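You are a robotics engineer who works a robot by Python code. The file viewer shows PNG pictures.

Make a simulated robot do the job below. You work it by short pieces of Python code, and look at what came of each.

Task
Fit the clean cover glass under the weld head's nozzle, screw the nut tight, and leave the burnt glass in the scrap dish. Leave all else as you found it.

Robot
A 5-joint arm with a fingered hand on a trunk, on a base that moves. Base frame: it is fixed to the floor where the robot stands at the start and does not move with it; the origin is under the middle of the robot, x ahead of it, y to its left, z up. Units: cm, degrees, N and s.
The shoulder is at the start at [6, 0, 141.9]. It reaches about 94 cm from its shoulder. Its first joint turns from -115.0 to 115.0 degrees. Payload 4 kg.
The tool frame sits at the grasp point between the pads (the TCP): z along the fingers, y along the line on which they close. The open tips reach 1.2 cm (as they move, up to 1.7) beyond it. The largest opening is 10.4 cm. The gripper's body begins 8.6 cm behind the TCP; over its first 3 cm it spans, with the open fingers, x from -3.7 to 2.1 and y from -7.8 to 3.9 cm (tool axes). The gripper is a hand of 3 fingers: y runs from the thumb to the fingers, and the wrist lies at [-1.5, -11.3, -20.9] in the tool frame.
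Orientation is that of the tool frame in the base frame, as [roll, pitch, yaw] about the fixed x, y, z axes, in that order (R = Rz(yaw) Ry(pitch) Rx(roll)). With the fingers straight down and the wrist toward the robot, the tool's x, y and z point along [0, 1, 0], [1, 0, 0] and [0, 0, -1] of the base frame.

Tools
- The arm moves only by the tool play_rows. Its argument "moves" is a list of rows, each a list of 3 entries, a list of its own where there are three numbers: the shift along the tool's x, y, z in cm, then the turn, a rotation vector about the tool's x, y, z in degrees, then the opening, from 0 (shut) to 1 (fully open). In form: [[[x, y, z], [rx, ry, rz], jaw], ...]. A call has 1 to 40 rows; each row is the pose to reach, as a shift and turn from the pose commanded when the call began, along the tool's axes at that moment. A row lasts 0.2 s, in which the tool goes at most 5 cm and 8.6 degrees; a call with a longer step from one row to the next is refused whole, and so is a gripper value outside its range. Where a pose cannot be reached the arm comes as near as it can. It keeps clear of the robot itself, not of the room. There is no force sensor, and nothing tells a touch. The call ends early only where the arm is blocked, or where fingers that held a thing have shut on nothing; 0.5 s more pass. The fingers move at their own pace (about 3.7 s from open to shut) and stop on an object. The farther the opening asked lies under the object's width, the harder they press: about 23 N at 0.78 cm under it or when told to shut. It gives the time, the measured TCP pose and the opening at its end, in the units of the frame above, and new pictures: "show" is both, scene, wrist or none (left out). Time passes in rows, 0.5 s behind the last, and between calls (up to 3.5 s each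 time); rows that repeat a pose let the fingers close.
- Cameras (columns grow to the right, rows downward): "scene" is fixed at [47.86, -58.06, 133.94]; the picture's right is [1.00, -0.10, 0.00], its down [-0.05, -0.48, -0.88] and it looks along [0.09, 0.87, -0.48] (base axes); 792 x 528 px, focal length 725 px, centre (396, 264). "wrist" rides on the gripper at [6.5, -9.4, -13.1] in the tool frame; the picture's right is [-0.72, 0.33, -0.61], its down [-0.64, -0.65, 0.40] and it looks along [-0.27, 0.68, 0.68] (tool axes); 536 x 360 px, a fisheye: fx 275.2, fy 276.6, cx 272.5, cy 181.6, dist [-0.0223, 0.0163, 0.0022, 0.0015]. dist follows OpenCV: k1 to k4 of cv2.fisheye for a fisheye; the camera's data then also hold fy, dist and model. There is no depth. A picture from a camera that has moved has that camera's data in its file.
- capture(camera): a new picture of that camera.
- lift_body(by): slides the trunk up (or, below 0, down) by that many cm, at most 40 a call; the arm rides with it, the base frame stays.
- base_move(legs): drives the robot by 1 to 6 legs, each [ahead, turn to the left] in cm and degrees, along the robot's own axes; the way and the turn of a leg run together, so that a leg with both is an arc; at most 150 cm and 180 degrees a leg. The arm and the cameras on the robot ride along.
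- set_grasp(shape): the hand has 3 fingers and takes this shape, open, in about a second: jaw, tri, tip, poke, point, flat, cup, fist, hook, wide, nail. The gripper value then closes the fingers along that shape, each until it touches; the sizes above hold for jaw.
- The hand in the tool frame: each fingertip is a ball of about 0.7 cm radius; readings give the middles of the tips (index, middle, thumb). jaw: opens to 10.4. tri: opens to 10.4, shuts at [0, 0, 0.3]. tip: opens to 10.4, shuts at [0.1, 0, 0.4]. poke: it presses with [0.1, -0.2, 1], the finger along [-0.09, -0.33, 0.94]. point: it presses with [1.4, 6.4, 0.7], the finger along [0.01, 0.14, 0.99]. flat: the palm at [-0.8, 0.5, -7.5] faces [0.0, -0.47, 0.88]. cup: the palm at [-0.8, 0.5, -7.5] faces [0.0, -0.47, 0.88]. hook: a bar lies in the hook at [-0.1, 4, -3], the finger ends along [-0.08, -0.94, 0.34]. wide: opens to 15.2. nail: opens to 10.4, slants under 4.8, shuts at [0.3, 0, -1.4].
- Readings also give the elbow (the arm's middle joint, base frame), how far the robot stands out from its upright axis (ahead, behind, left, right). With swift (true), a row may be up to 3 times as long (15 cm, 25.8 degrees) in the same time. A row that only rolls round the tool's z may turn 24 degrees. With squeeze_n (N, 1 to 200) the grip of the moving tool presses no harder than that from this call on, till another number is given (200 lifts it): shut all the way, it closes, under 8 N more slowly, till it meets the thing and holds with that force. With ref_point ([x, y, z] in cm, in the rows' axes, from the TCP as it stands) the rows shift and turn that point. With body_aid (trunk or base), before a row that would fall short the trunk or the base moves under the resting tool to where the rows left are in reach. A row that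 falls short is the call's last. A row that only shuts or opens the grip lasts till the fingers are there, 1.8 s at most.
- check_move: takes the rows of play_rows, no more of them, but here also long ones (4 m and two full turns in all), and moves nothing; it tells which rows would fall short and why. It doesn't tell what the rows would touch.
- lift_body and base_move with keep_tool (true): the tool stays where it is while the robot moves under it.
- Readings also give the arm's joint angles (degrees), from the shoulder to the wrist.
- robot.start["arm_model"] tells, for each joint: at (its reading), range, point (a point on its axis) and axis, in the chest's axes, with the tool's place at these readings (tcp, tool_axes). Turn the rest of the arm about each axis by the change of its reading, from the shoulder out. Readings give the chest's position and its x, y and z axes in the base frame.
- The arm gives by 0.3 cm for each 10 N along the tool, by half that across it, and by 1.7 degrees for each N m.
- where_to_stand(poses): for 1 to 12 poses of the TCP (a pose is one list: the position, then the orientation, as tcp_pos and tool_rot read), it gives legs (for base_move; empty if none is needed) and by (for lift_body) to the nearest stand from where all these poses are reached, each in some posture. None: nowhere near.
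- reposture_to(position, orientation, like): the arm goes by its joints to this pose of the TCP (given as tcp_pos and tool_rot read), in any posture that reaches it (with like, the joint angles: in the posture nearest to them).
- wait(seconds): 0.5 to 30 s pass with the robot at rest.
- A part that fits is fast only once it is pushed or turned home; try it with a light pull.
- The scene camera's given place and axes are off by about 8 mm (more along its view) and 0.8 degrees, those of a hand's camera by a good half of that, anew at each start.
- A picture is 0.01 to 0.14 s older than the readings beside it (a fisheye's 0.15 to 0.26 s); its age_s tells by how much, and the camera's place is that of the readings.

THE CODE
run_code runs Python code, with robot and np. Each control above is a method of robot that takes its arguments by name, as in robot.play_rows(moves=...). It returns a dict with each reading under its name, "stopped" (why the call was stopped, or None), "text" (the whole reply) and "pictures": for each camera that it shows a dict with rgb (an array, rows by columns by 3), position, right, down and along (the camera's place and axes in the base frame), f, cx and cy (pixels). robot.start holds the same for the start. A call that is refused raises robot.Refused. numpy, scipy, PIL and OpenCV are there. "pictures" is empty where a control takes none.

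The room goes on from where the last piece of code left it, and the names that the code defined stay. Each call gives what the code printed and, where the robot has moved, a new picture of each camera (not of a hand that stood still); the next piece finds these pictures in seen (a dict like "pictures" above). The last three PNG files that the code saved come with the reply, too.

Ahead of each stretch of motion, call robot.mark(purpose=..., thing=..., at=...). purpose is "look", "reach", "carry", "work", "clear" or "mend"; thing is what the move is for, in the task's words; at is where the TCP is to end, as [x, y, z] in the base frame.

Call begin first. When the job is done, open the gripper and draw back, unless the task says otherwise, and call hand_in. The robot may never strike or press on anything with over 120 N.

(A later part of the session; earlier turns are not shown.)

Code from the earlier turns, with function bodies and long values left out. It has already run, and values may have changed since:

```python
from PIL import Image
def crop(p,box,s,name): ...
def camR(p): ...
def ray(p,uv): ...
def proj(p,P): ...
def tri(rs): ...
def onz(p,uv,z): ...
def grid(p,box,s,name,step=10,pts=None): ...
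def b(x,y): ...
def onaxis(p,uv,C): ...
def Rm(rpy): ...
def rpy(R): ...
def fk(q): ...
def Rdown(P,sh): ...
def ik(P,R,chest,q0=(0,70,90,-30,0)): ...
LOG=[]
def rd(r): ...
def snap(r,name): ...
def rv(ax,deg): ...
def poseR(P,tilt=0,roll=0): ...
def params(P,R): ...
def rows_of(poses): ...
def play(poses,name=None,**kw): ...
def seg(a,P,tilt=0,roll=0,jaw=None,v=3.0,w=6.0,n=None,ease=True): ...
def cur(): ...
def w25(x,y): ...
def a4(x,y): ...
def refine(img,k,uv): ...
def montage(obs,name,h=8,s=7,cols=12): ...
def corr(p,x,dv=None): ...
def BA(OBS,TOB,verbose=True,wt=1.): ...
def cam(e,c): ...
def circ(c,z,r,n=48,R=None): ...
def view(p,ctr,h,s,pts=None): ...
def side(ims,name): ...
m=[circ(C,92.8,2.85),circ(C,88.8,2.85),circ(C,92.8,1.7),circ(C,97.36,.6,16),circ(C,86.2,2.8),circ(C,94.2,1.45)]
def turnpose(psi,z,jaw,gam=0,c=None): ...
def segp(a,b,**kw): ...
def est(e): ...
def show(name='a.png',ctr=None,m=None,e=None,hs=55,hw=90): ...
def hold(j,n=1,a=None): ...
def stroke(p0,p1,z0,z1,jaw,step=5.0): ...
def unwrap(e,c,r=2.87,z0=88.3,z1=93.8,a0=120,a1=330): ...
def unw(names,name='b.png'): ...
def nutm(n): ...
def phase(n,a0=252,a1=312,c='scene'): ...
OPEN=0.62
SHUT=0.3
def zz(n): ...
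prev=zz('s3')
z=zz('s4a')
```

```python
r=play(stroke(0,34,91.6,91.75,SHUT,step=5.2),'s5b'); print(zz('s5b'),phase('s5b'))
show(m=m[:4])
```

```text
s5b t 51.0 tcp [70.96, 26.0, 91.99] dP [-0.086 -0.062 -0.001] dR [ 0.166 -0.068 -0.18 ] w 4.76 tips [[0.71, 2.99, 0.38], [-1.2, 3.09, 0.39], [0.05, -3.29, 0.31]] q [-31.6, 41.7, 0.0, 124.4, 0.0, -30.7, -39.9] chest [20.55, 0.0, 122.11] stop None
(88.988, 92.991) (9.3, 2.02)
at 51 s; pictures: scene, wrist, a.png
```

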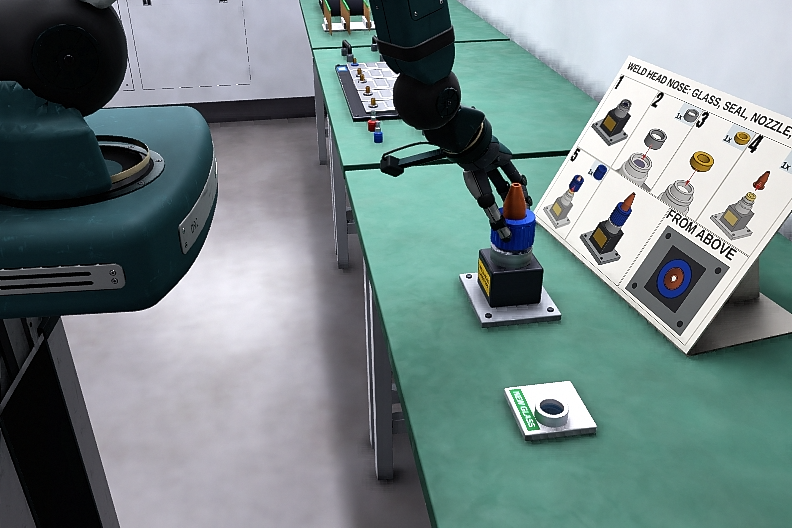

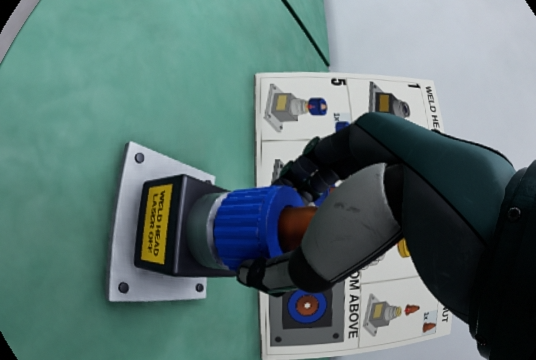

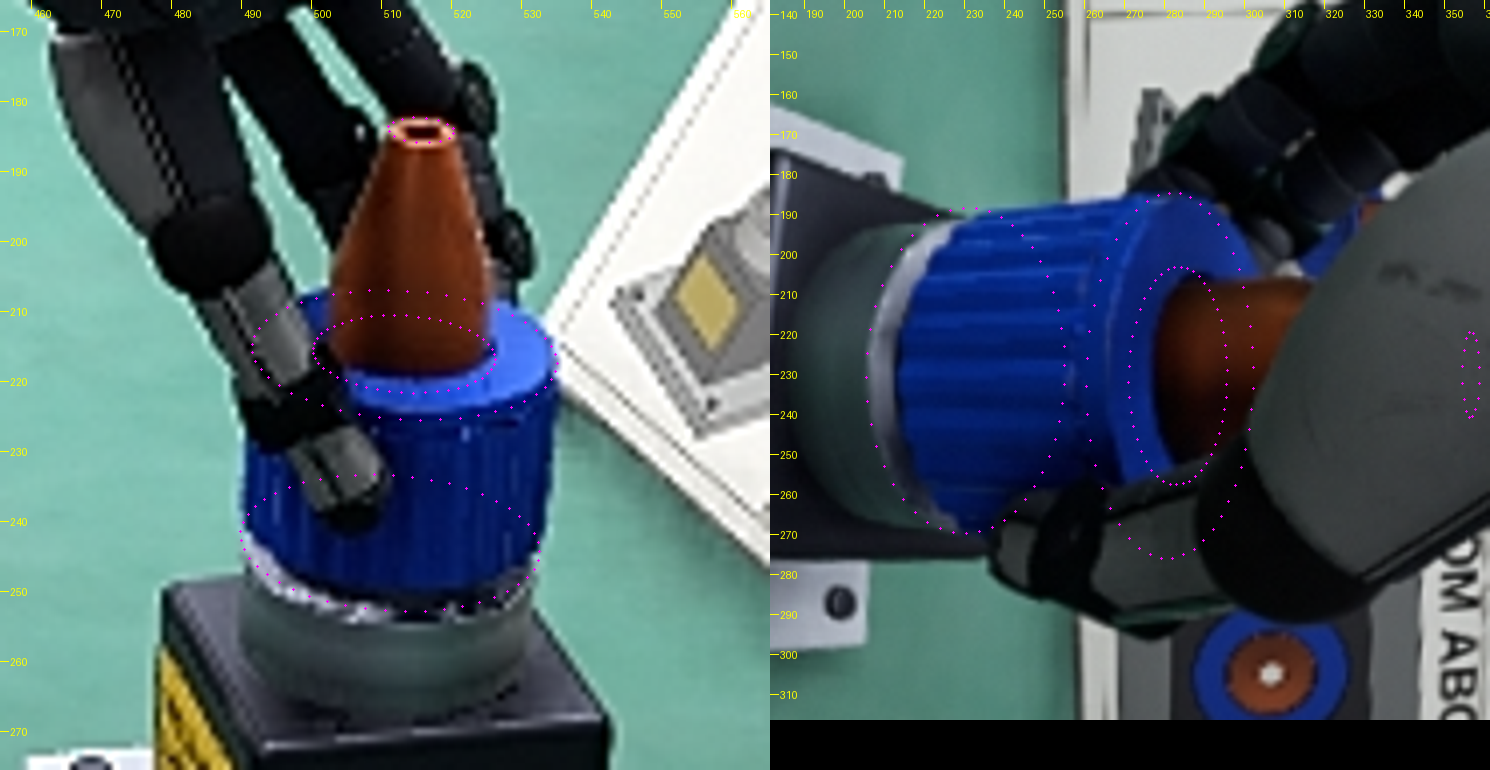

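```python
r=play(hold(OPEN,1)+stroke(34,-33,91.75,91.45,OPEN,step=5.2)+hold(SHUT,2,turnpose(-33,91.45,0))+stroke(-33,0,91.45,91.65,SHUT,step=5.2),'s6a')
print(zz('s6a'),phase('s6a'))
show(m=m[:4])
```

```text
s6a t 57.6 tcp [71.17, 25.97, 91.81] dP [-0.067 -0.059 -0.17 ] dR [ 0.008  0.005 -0.069] w 4.77 tips [[0.71, 2.99, 0.38], [-1.11, 3.13, 0.41], [-0.02, -3.43, 0.32]] q [-28.6, 41.1, 0.0, 119.8, 0.0, -17.9, 0.2] chest [20.55, 0.01, 122.11] stop None
(89.025, 92.933) (9.0, 1.37)
at 58 s; pictures: scene, wrist, a.png
```

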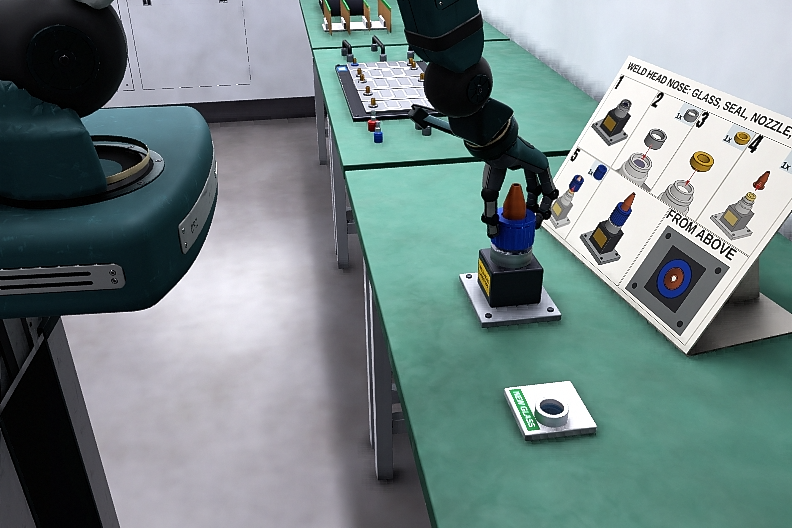

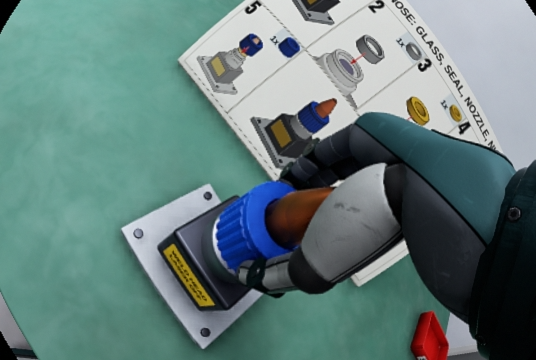

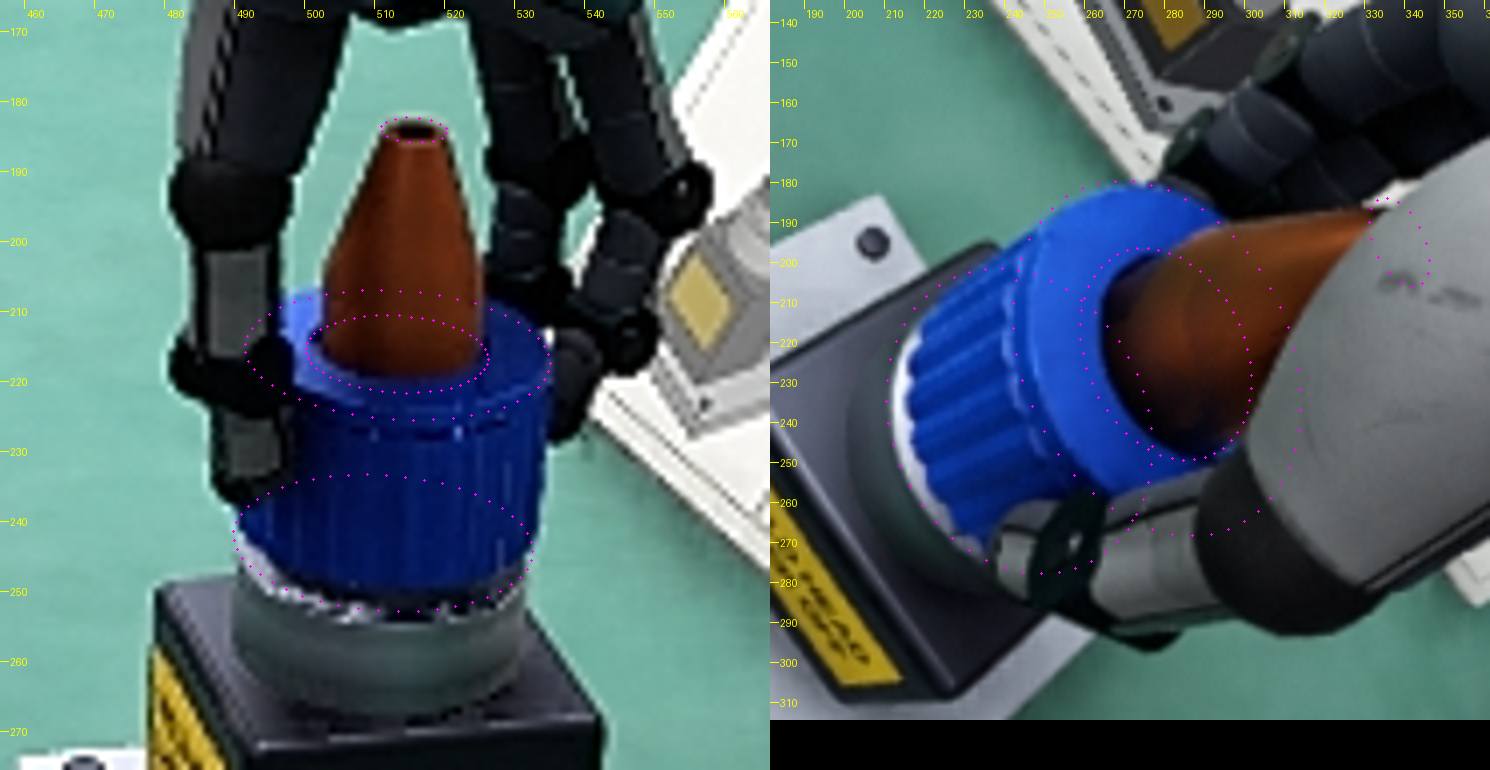

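```python
r=play(stroke(0,18,91.65,91.72,SHUT,step=5.2),'s6b'); z=zz('s6b'); print(z,phase('s6b'))
if z[0]<89.1:
    r=play(stroke(18,34,91.72,91.78,SHUT,step=5.2),'s6c'); print(zz('s6c'),phase('s6c'))
show(m=m[:4])
```

```text
s6b t 58.7 tcp [71.17, 26.14, 91.93] dP [ 0.023  0.073 -0.085] dR [ 0.228  0.098 -0.348] w 4.77 tips [[0.71, 2.99, 0.38], [-1.08, 3.01, 0.36], [-0.12, -3.43, 0.22]] q [-30.2, 41.0, 0.0, 120.6, 0.0, -20.5, -20.3] chest [20.54, 0.0, 122.11] stop None
(89.041, 92.974) (12.2, 2.27)
s6c t 59.8 tcp [71.05, 26.1, 91.99] dP [ 0.004  0.038 -0.031] dR [-0.005 -0.204  0.176] w 4.77 tips [[0.64, 3.01, 0.46], [-1.08, 3.01, 0.36], [-0.06, -3.43, 0.27]] q [-31.7, 41.8, 0.0, 124.3, 0.0, -30.7, -40.1] chest [20.55, 0.01, 122.11] stop None
(89.012, 93.006) (11.3, 2.42)
at 60 s; pictures: scene, wrist, a.png
```

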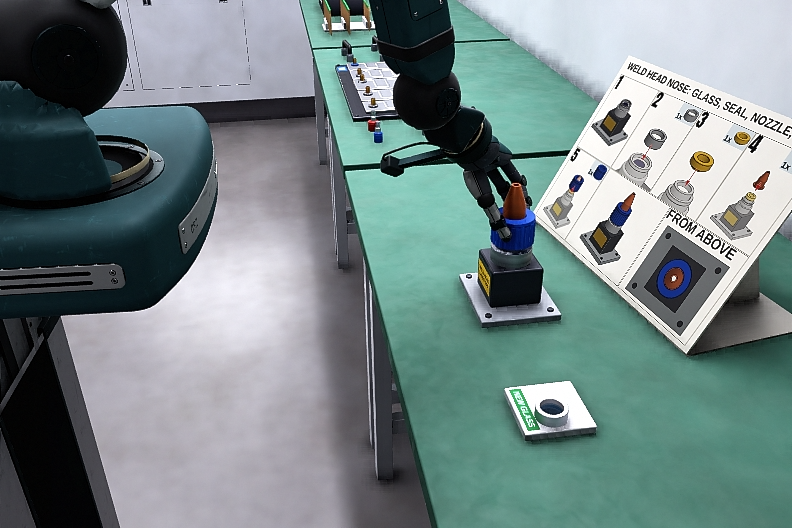

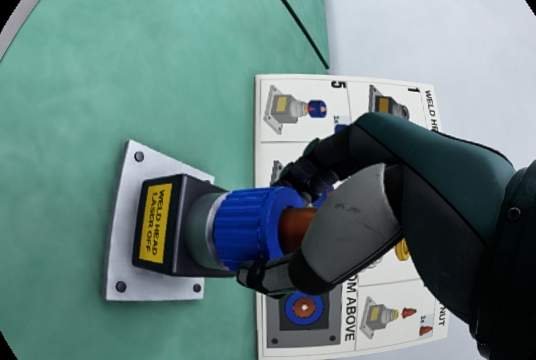

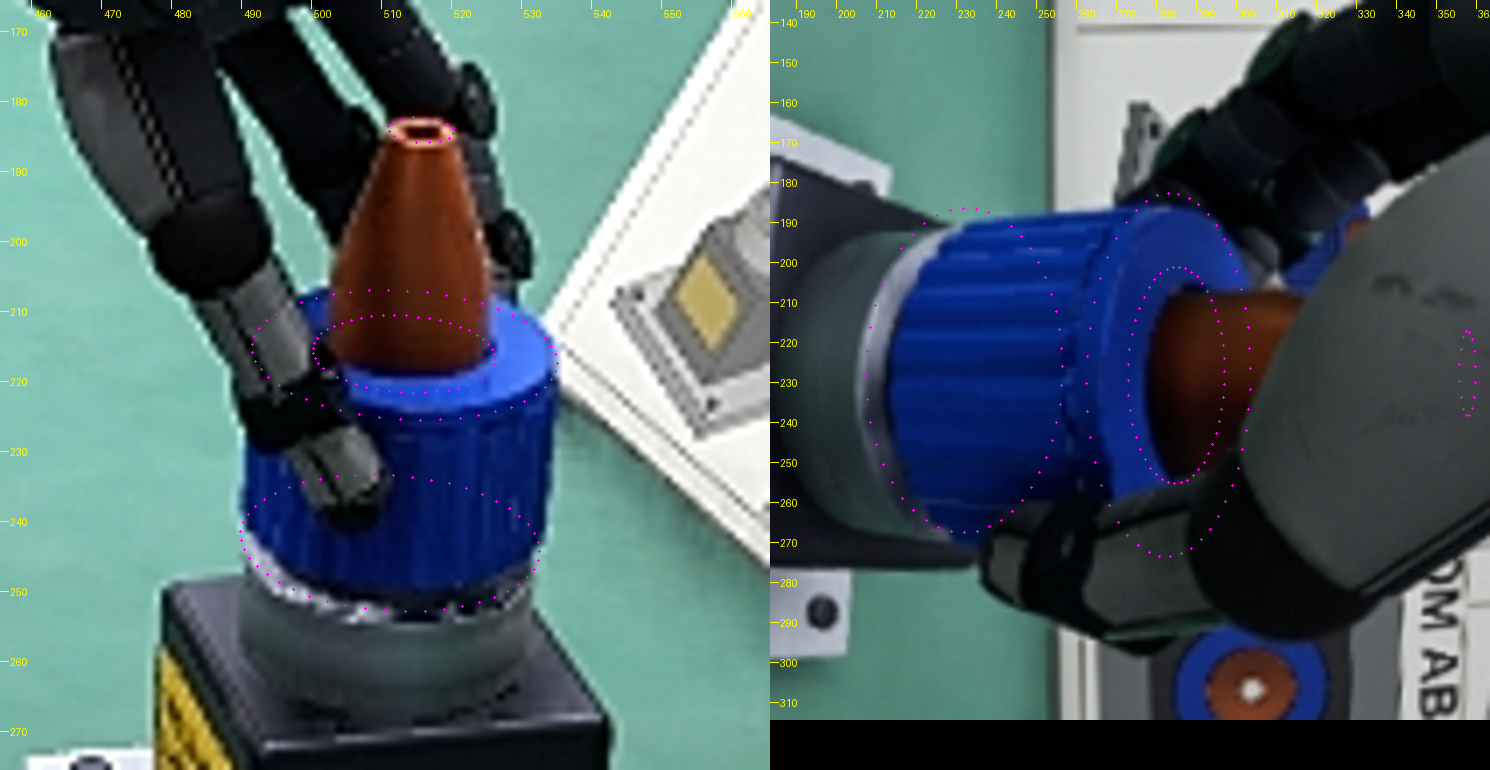

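```python
E={e['name']:e for e in LOG}
ns=['s1b','s2','s3','s4b','s5b','s6c']
for n in ['start']+ns:
    im=E[n]['scene']['rgb'].astype(float); Y=im@[.299,.587,.114]
    out=[]
    for (v0,v1,u0,u1) in [(215,223,509,521),(222,228,510,524),(204,214,526,531)]:
        B=Y[v0:v1+1,u0:u1]; t=(B-B[0])/(B[-1]-B[0]); out.append(np.mean([np.interp(.5,np.maximum.accumulate(c),np.arange(v0,v1+1)) for c in t.T]))
    print(n,np.array(out))
side([Image.fromarray(E[n]['wrist']['rgb'][185:275,195:230]).resize((35*7,90*7),Image.BICUBIC) for n in ns],'a.png')
side([Image.fromarray(E[n]['scene']['rgb'][200:262,508:540]).resize((32*8,62*8),Image.NEAREST) for n in ns],'b.png')
```

```text
start [220.494 225.188 209.966]
s1b [220.396 225.173 207.359]
s2 [220.287 224.356 206.798]
s3 [220.217 224.583 206.245]
s4b [220.018 224.333 206.152]
s5b [219.619 224.095 207.066]
s6c [219.439 224.031 206.394]
at 60 s; pictures: a.png, b.png
```

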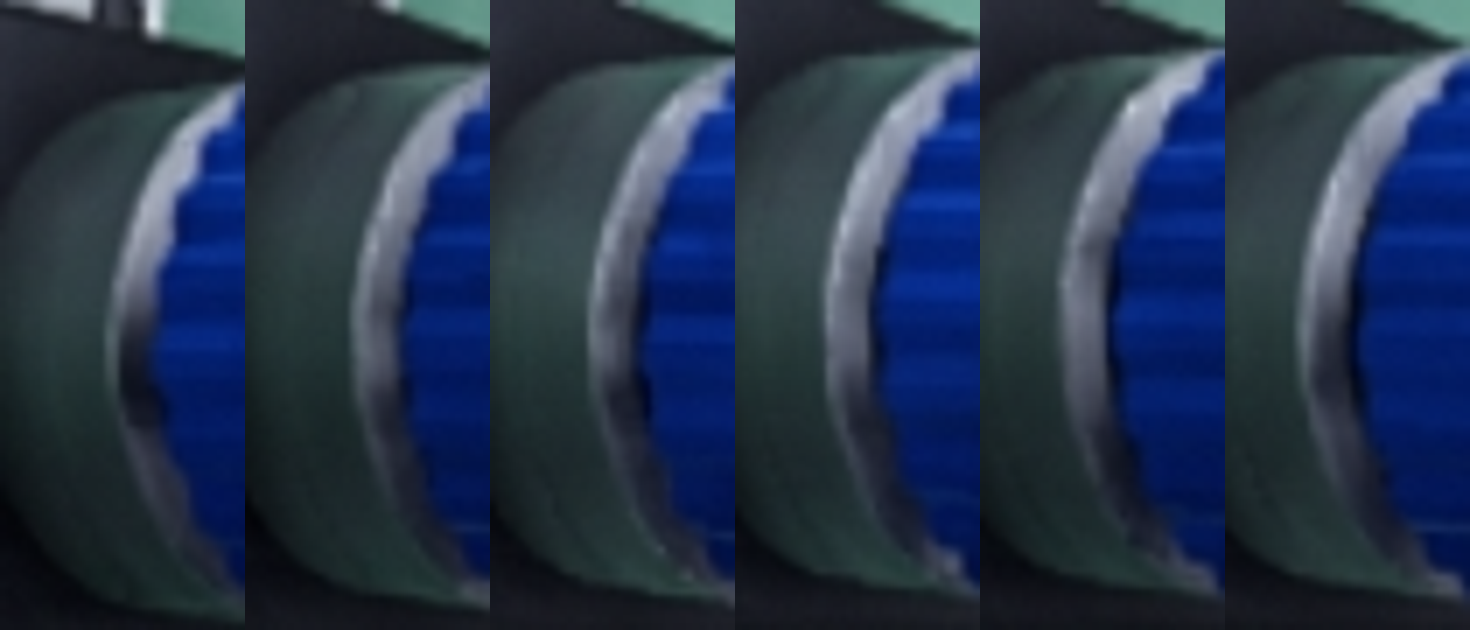

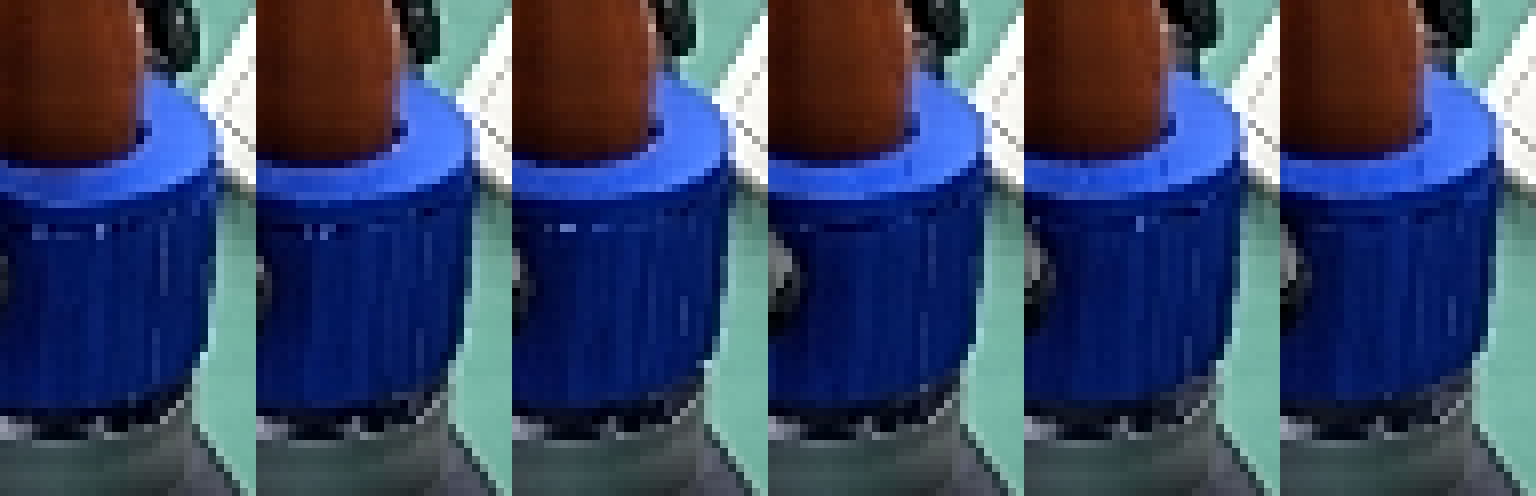

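```python
def rise(n):
    im=[e for e in LOG if e['name']==n][-1]['scene']['rgb'].astype(float); Y=im@[.299,.587,.114]; out=[]
    for (v0,v1,u0,u1) in [(215,222,509,521),(222,228,510,524)]:
        B=Y[v0:v1+1,u0:u1]; t=(B-B[0])/(B[-1]-B[0]+1e-6); out.append(np.mean([np.interp(.5,np.maximum.accumulate(c),np.arange(v0,v1+1)) for c in t.T]))
    return np.array(out)
r=play(hold(OPEN,1)+stroke(34,-33,91.78,91.3,OPEN,step=5.2)+hold(SHUT,2,turnpose(-33,91.3,0))+stroke(-33,0,91.3,91.75,SHUT,step=5.2),'s7a')
print(zz('s7a'),phase('s7a'))
show(m=m[:4])
```

```text
s7a t 66.2 tcp [71.23, 25.96, 91.95] dP [-0.007 -0.069 -0.13 ] dR [ 0.008  0.005 -0.069] w 4.74 tips [[0.6, 3.11, 0.41], [-1.06, 3.08, 0.41], [0.08, -3.41, 0.37]] q [-28.6, 41.0, 0.0, 119.9, 0.0, -17.9, 0.1] chest [20.62, 0.03, 122.01] stop None
(89.058, 92.679) (14.5, 2.16)
at 66 s; pictures: scene, wrist, a.png
```

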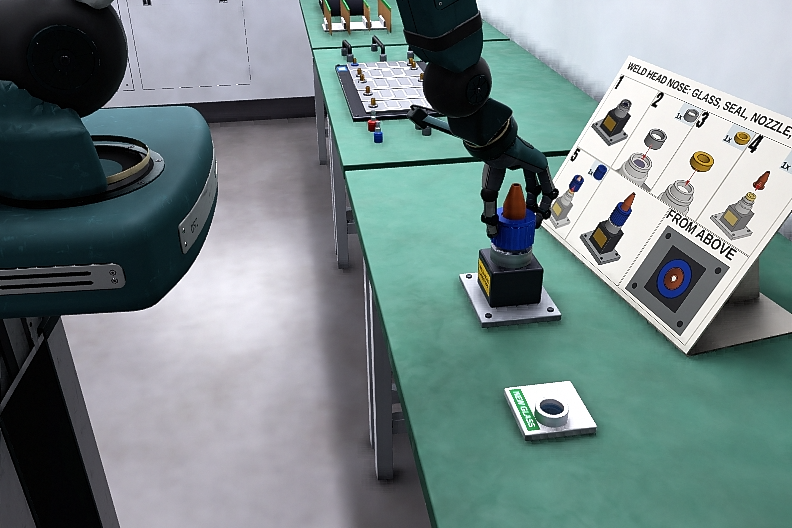

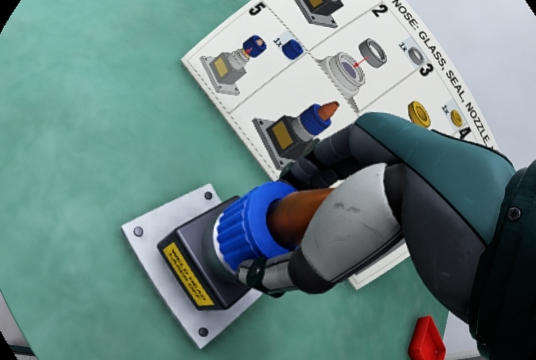

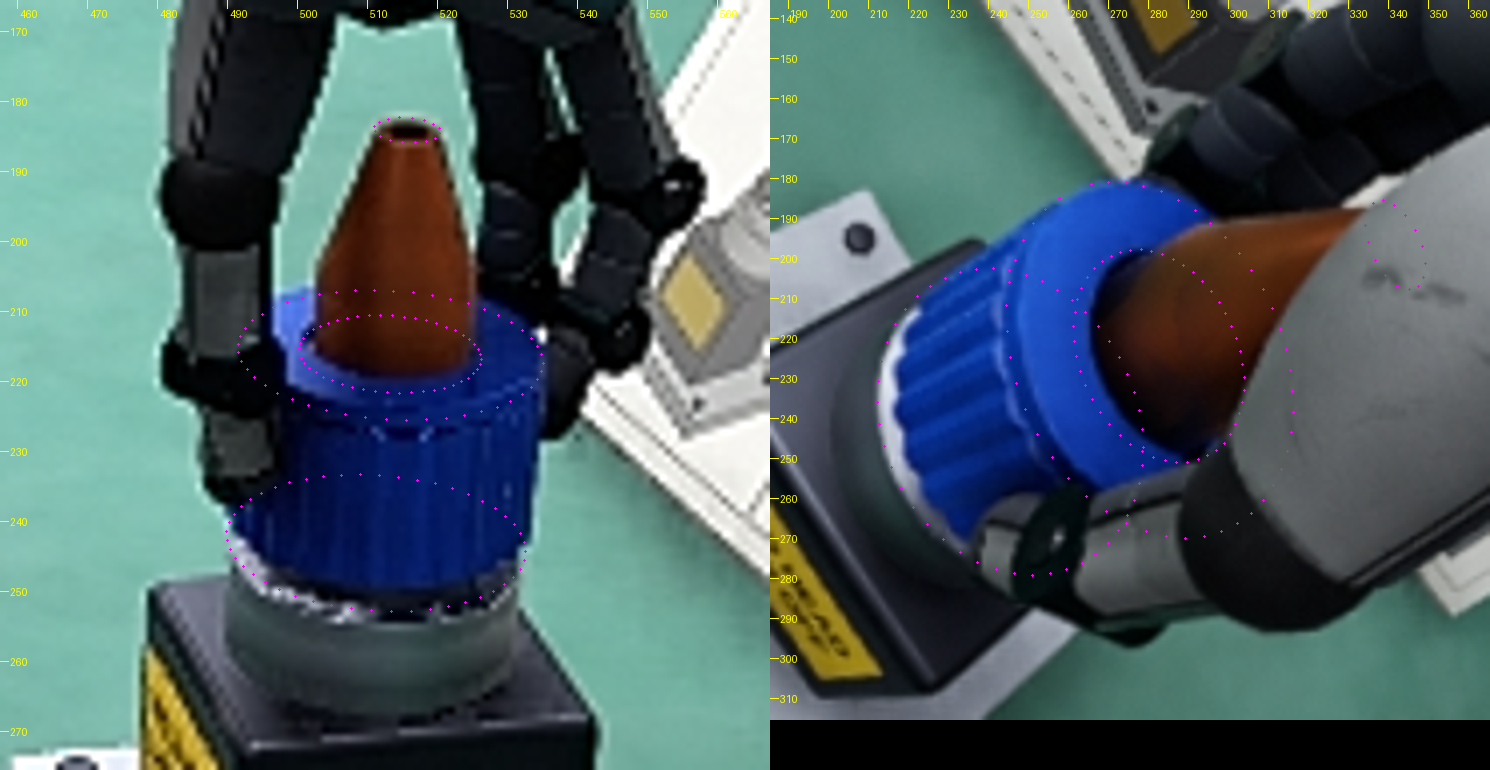

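```python
def second(n):
    play(stroke(0,34,91.75,91.85,SHUT,step=5.2),n); z=zz(n); print(z,phase(n),rise(n)); return z[0]
def first(n):
    play(hold(OPEN,1)+stroke(34,-33,91.85,91.45,OPEN,step=5.2)+hold(SHUT,2,turnpose(-33,91.45,0))+stroke(-33,0,91.45,91.75,SHUT,step=5.2),n); z=zz(n); print(z,phase(n)); return z[0]
if abs(second('s7b')-89.04)<.08:
    first('s8a')
show(m=m[:4])
```

```text
s7b t 68.1 tcp [71.02, 26.08, 91.95] dP [-0.026  0.018 -0.141] dR [-0.038 -0.074 -0.069] w 4.74 tips [[0.56, 3.02, 0.36], [-1.06, 3.08, 0.41], [0.08, -3.41, 0.37]] q [-31.7, 41.6, 0.0, 124.4, 0.0, -30.6, -39.9] chest [20.59, 0.02, 122.01] stop None
(88.997, 93.056) (3.7, 2.27) [219.339 223.674]
s8a t 74.8 tcp [71.08, 25.91, 91.95] dP [-0.157 -0.119 -0.13 ] dR [ 0.096  0.052 -0.269] w 4.7 tips [[0.53, 3.1, 0.44], [-1.06, 3.08, 0.41], [0.08, -3.33, 0.3]] q [-28.6, 41.0, 0.0, 119.9, 0.0, -18.0, 0.4] chest [20.58, 0.01, 122.01] stop None
(89.057, 92.456) (4.1, 1.57)
at 75 s; pictures: scene, wrist, a.png
```

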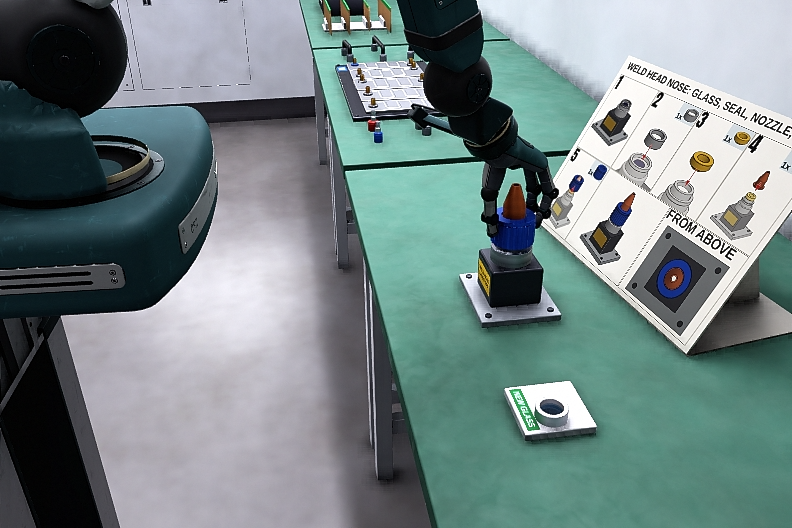

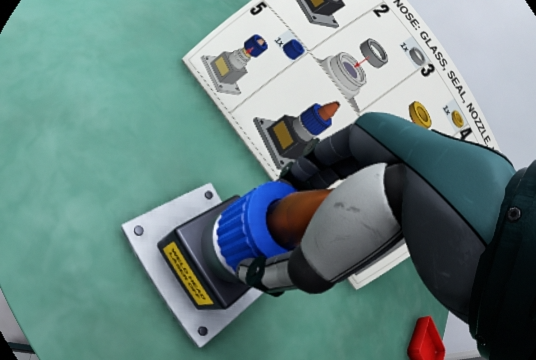

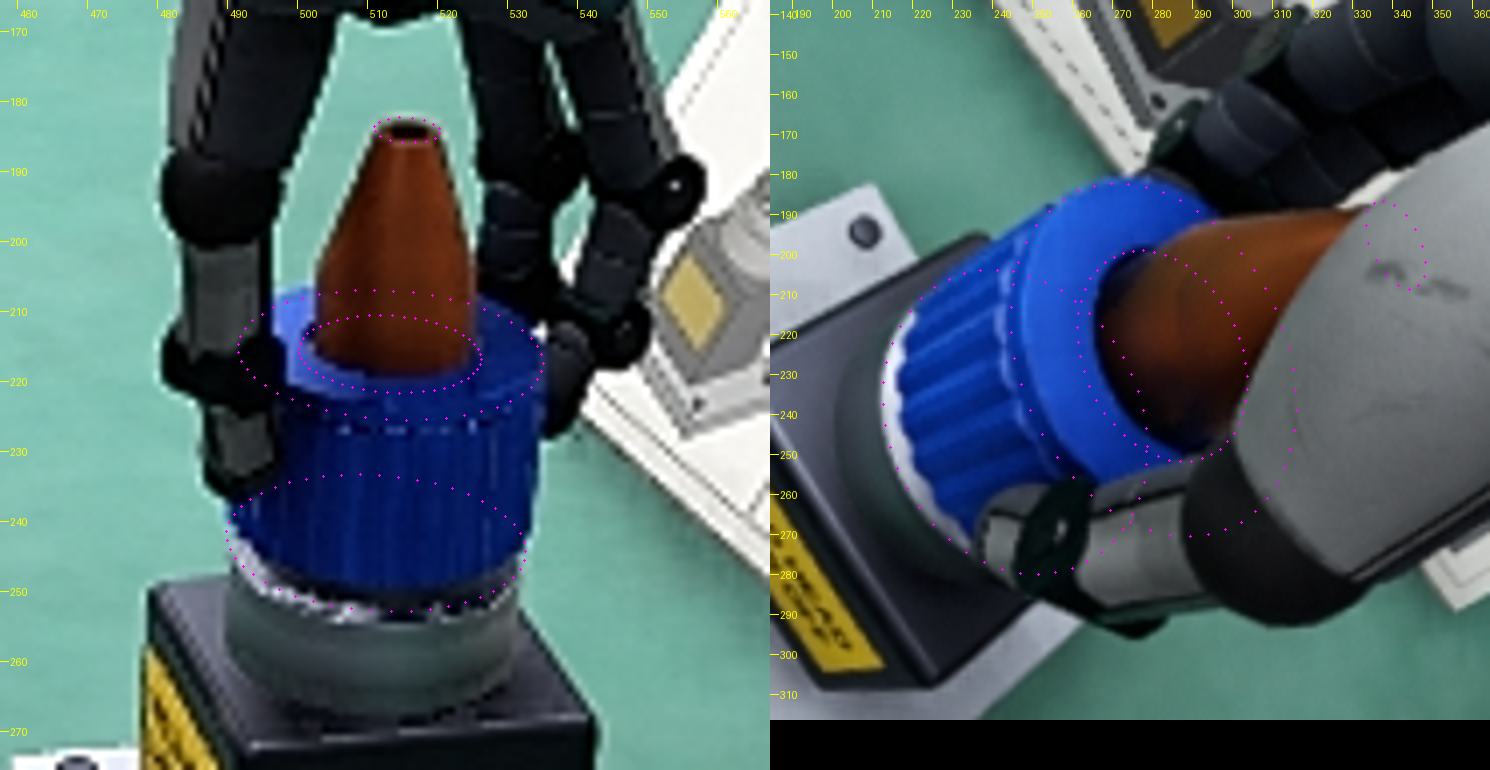

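```python
second('s8b')
show(m=m[:4])
E={e['name']:e for e in LOG}
ns=['s3','s4b','s5b','s6c','s7b','s8b']
side([Image.fromarray(E[n]['wrist']['rgb'][185:275,195:230]).resize((35*7,90*7),Image.BICUBIC) for n in ns],'b.png')
```

```text
s8b t 76.6 tcp [71.02, 25.89, 91.95] dP [-0.026 -0.172 -0.141] dR [ 0.041 -0.115 -0.024] w 4.79 tips [[0.53, 3.1, 0.44], [-1.06, 3.08, 0.41], [0.08, -3.33, 0.3]] q [-31.7, 41.6, 0.0, 124.4, 0.0, -30.6, -39.9] chest [20.59, 0.03, 122.01] stop None
(89.032, 93.074) (7.6, 1.37) [219.197 223.499]
at 77 s; pictures: scene, wrist, a.png, b.png
```

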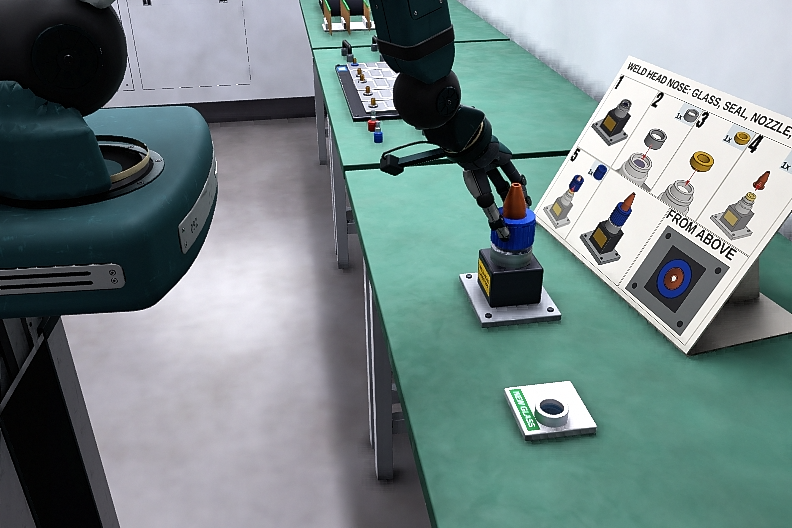

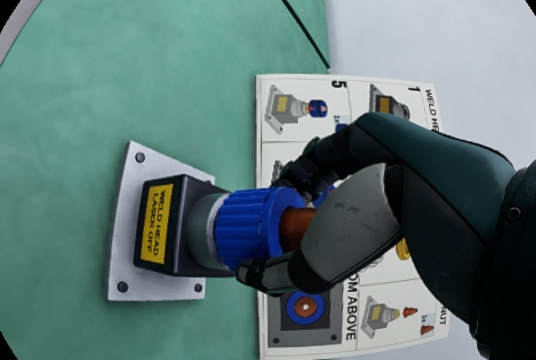

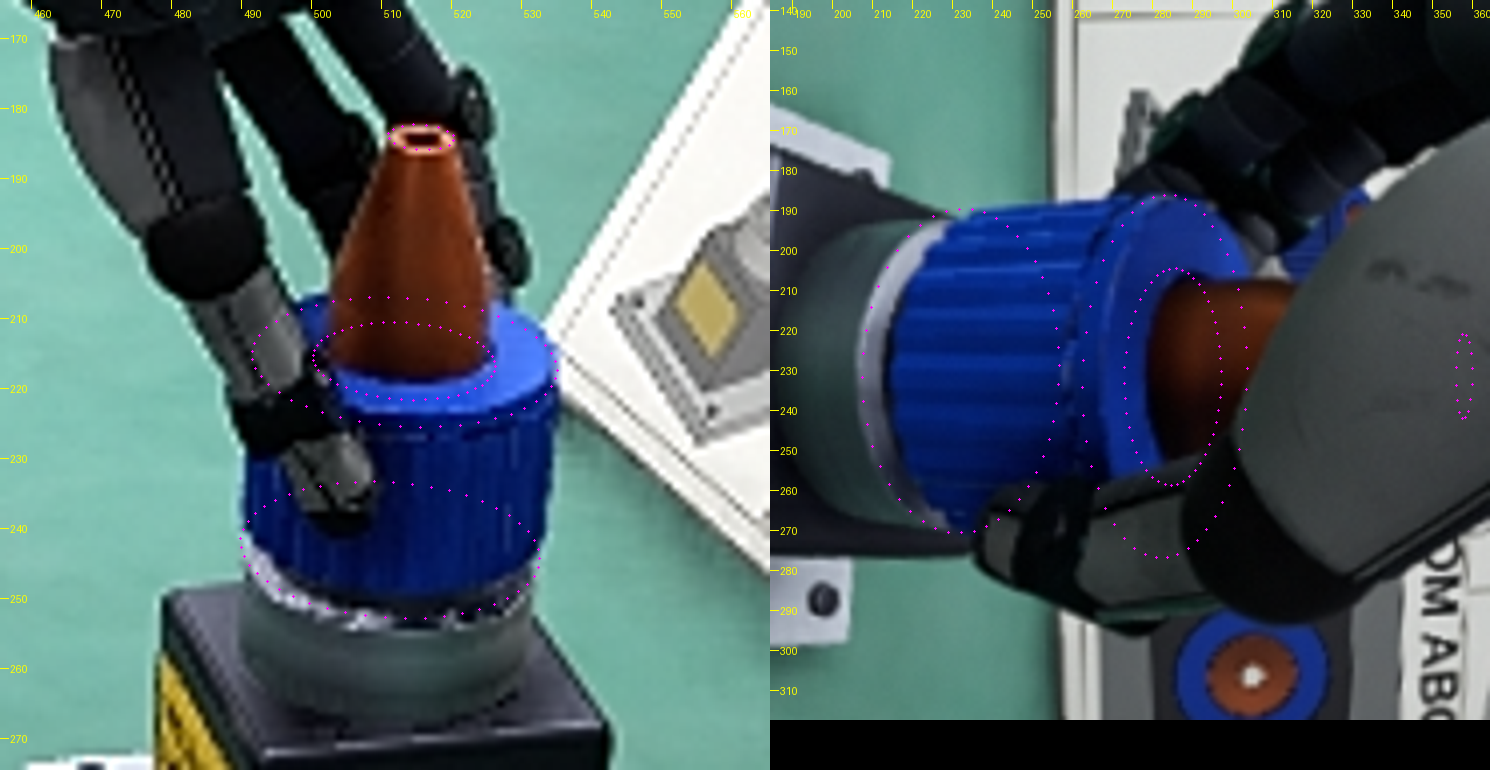

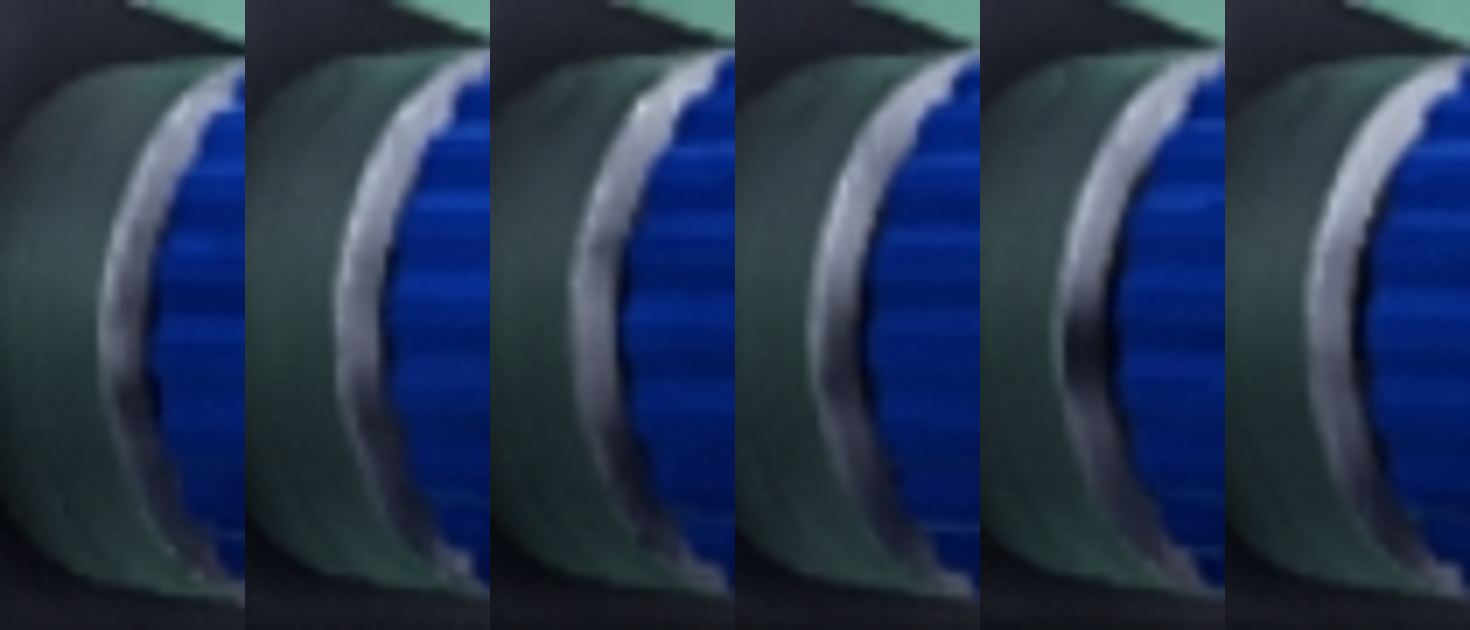

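```python
first('s9a'); show(m=m[:4])
```

```text
s9a t 83.2 tcp [71.12, 26.07, 91.91] dP [-0.117  0.041 -0.17 ] dR [-0.039  0.093 -0.169] w 4.78 tips [[0.53, 3.1, 0.44], [-1.06, 3.08, 0.41], [0.08, -3.33, 0.3]] q [-28.6, 41.0, 0.0, 119.8, 0.0, -17.7, 0.3] chest [20.59, 0.04, 122.01] stop None
(89.087, 92.455) (8.0, 1.63)
at 83 s; pictures: scene, wrist, a.png
```

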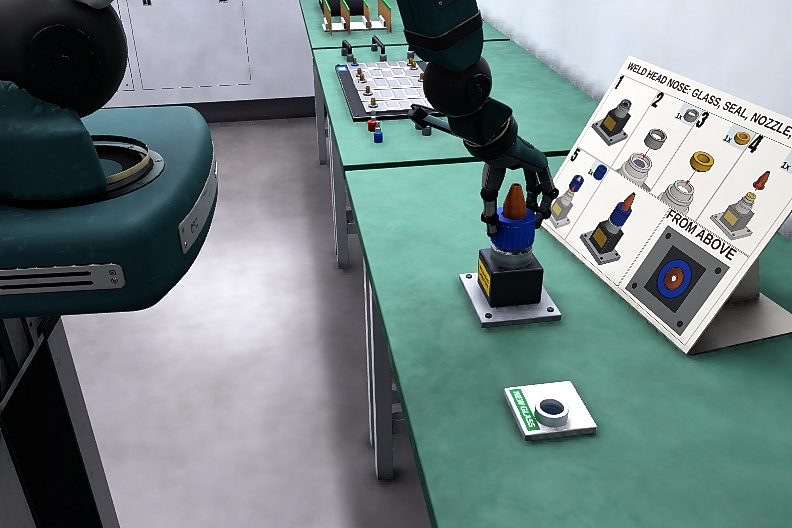

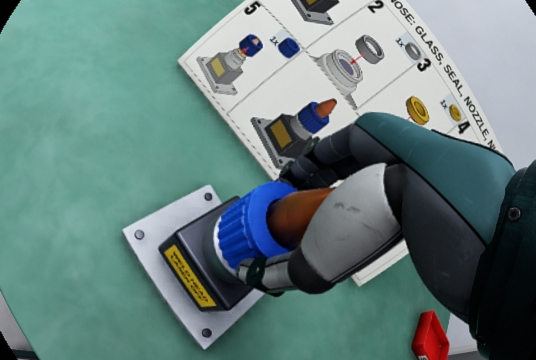

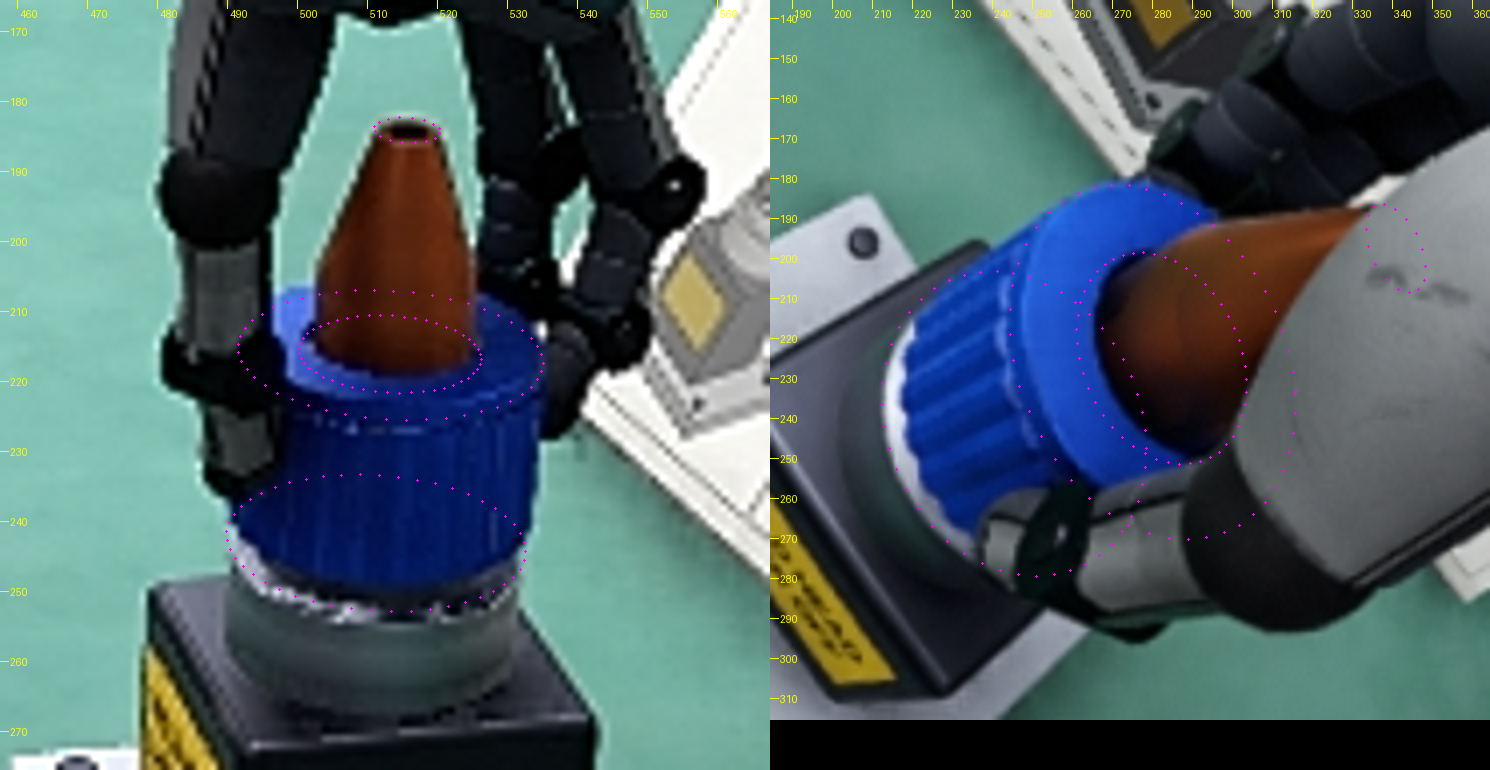

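```python
second('s9b'); show(m=m[:4])
```

```text
s9b t 84.9 tcp [70.95, 26.01, 92.05] dP [-0.096 -0.052 -0.041] dR [ 0.166 -0.068 -0.28 ] w 4.72 tips [[0.53, 3.1, 0.44], [-1.06, 3.08, 0.41], [0.08, -3.33, 0.3]] q [-31.7, 41.5, 0.0, 124.4, 0.0, -30.5, -39.8] chest [20.58, 0.03, 122.01] stop None
(89.081, 93.092) (10.9, 2.28) [219.02 223.46]
at 85 s; pictures: scene, wrist, a.png
```

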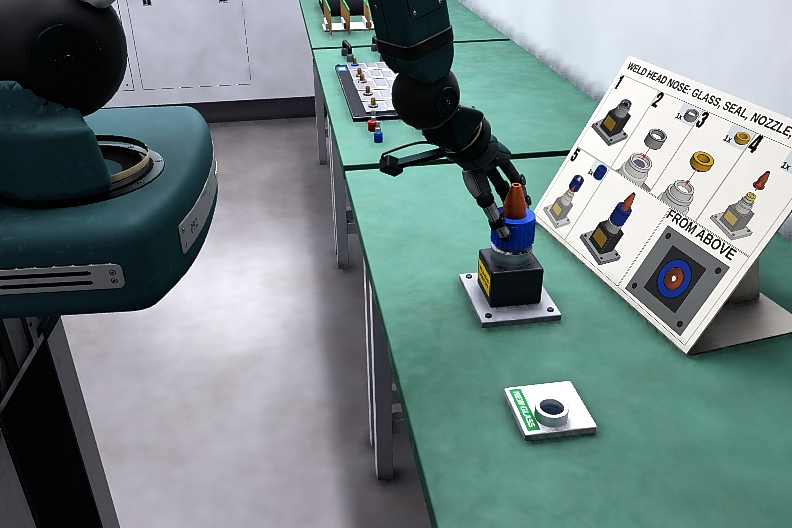

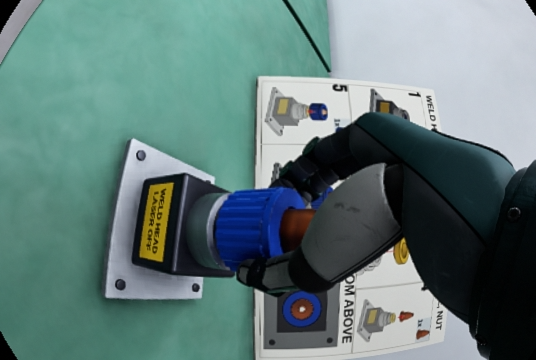

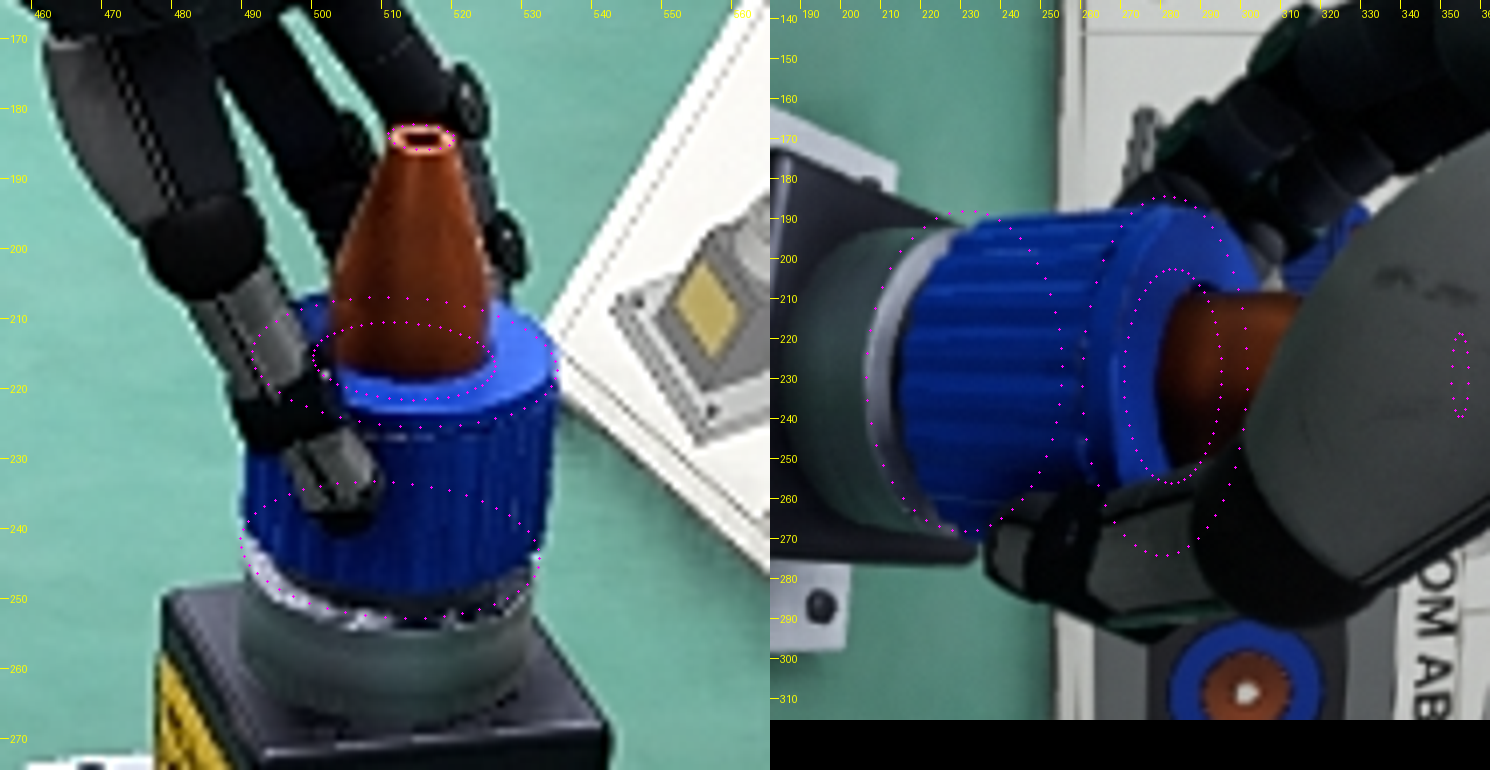

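```python
if abs(first('s10a')-89.11)<.07: second('s10b')
show(m=m[:4])
E={e['name']:e for e in LOG}
ns=['s5b','s6c','s7b','s8b','s9b',LOG[-1]['name']]
side([Image.fromarray(E[n]['wrist']['rgb'][185:275,195:230]).resize((35*7,90*7),Image.BICUBIC) for n in ns],'b.png')
```

```text
s10a t 91.6 tcp [71.2, 25.95, 91.94] dP [-0.037 -0.079 -0.14 ] dR [ 0.096  0.052 -0.069] w 4.68 tips [[0.53, 3.1, 0.44], [-1.14, 3.24, 0.49], [0.08, -3.33, 0.3]] q [-28.6, 41.0, 0.0, 119.8, 0.0, -17.7, 0.3] chest [20.61, 0.03, 122.01] stop None
(89.125, 92.995) (9.4, 1.72)
s10b t 93.5 tcp [70.86, 26.06, 92.02] dP [-0.186 -0.002 -0.071] dR [ 0.213  0.021 -0.18 ] w 4.66 tips [[0.53, 3.1, 0.44], [-1.13, 3.1, 0.52], [-0.04, -3.31, 0.28]] q [-31.7, 41.6, 0.0, 124.4, 0.0, -30.5, -39.7] chest [20.57, 0.04, 122.01] stop None
(89.1, 93.094) (11.9, 2.34) [218.775 223.432]
at 93 s; pictures: scene, wrist, a.png, b.png
```

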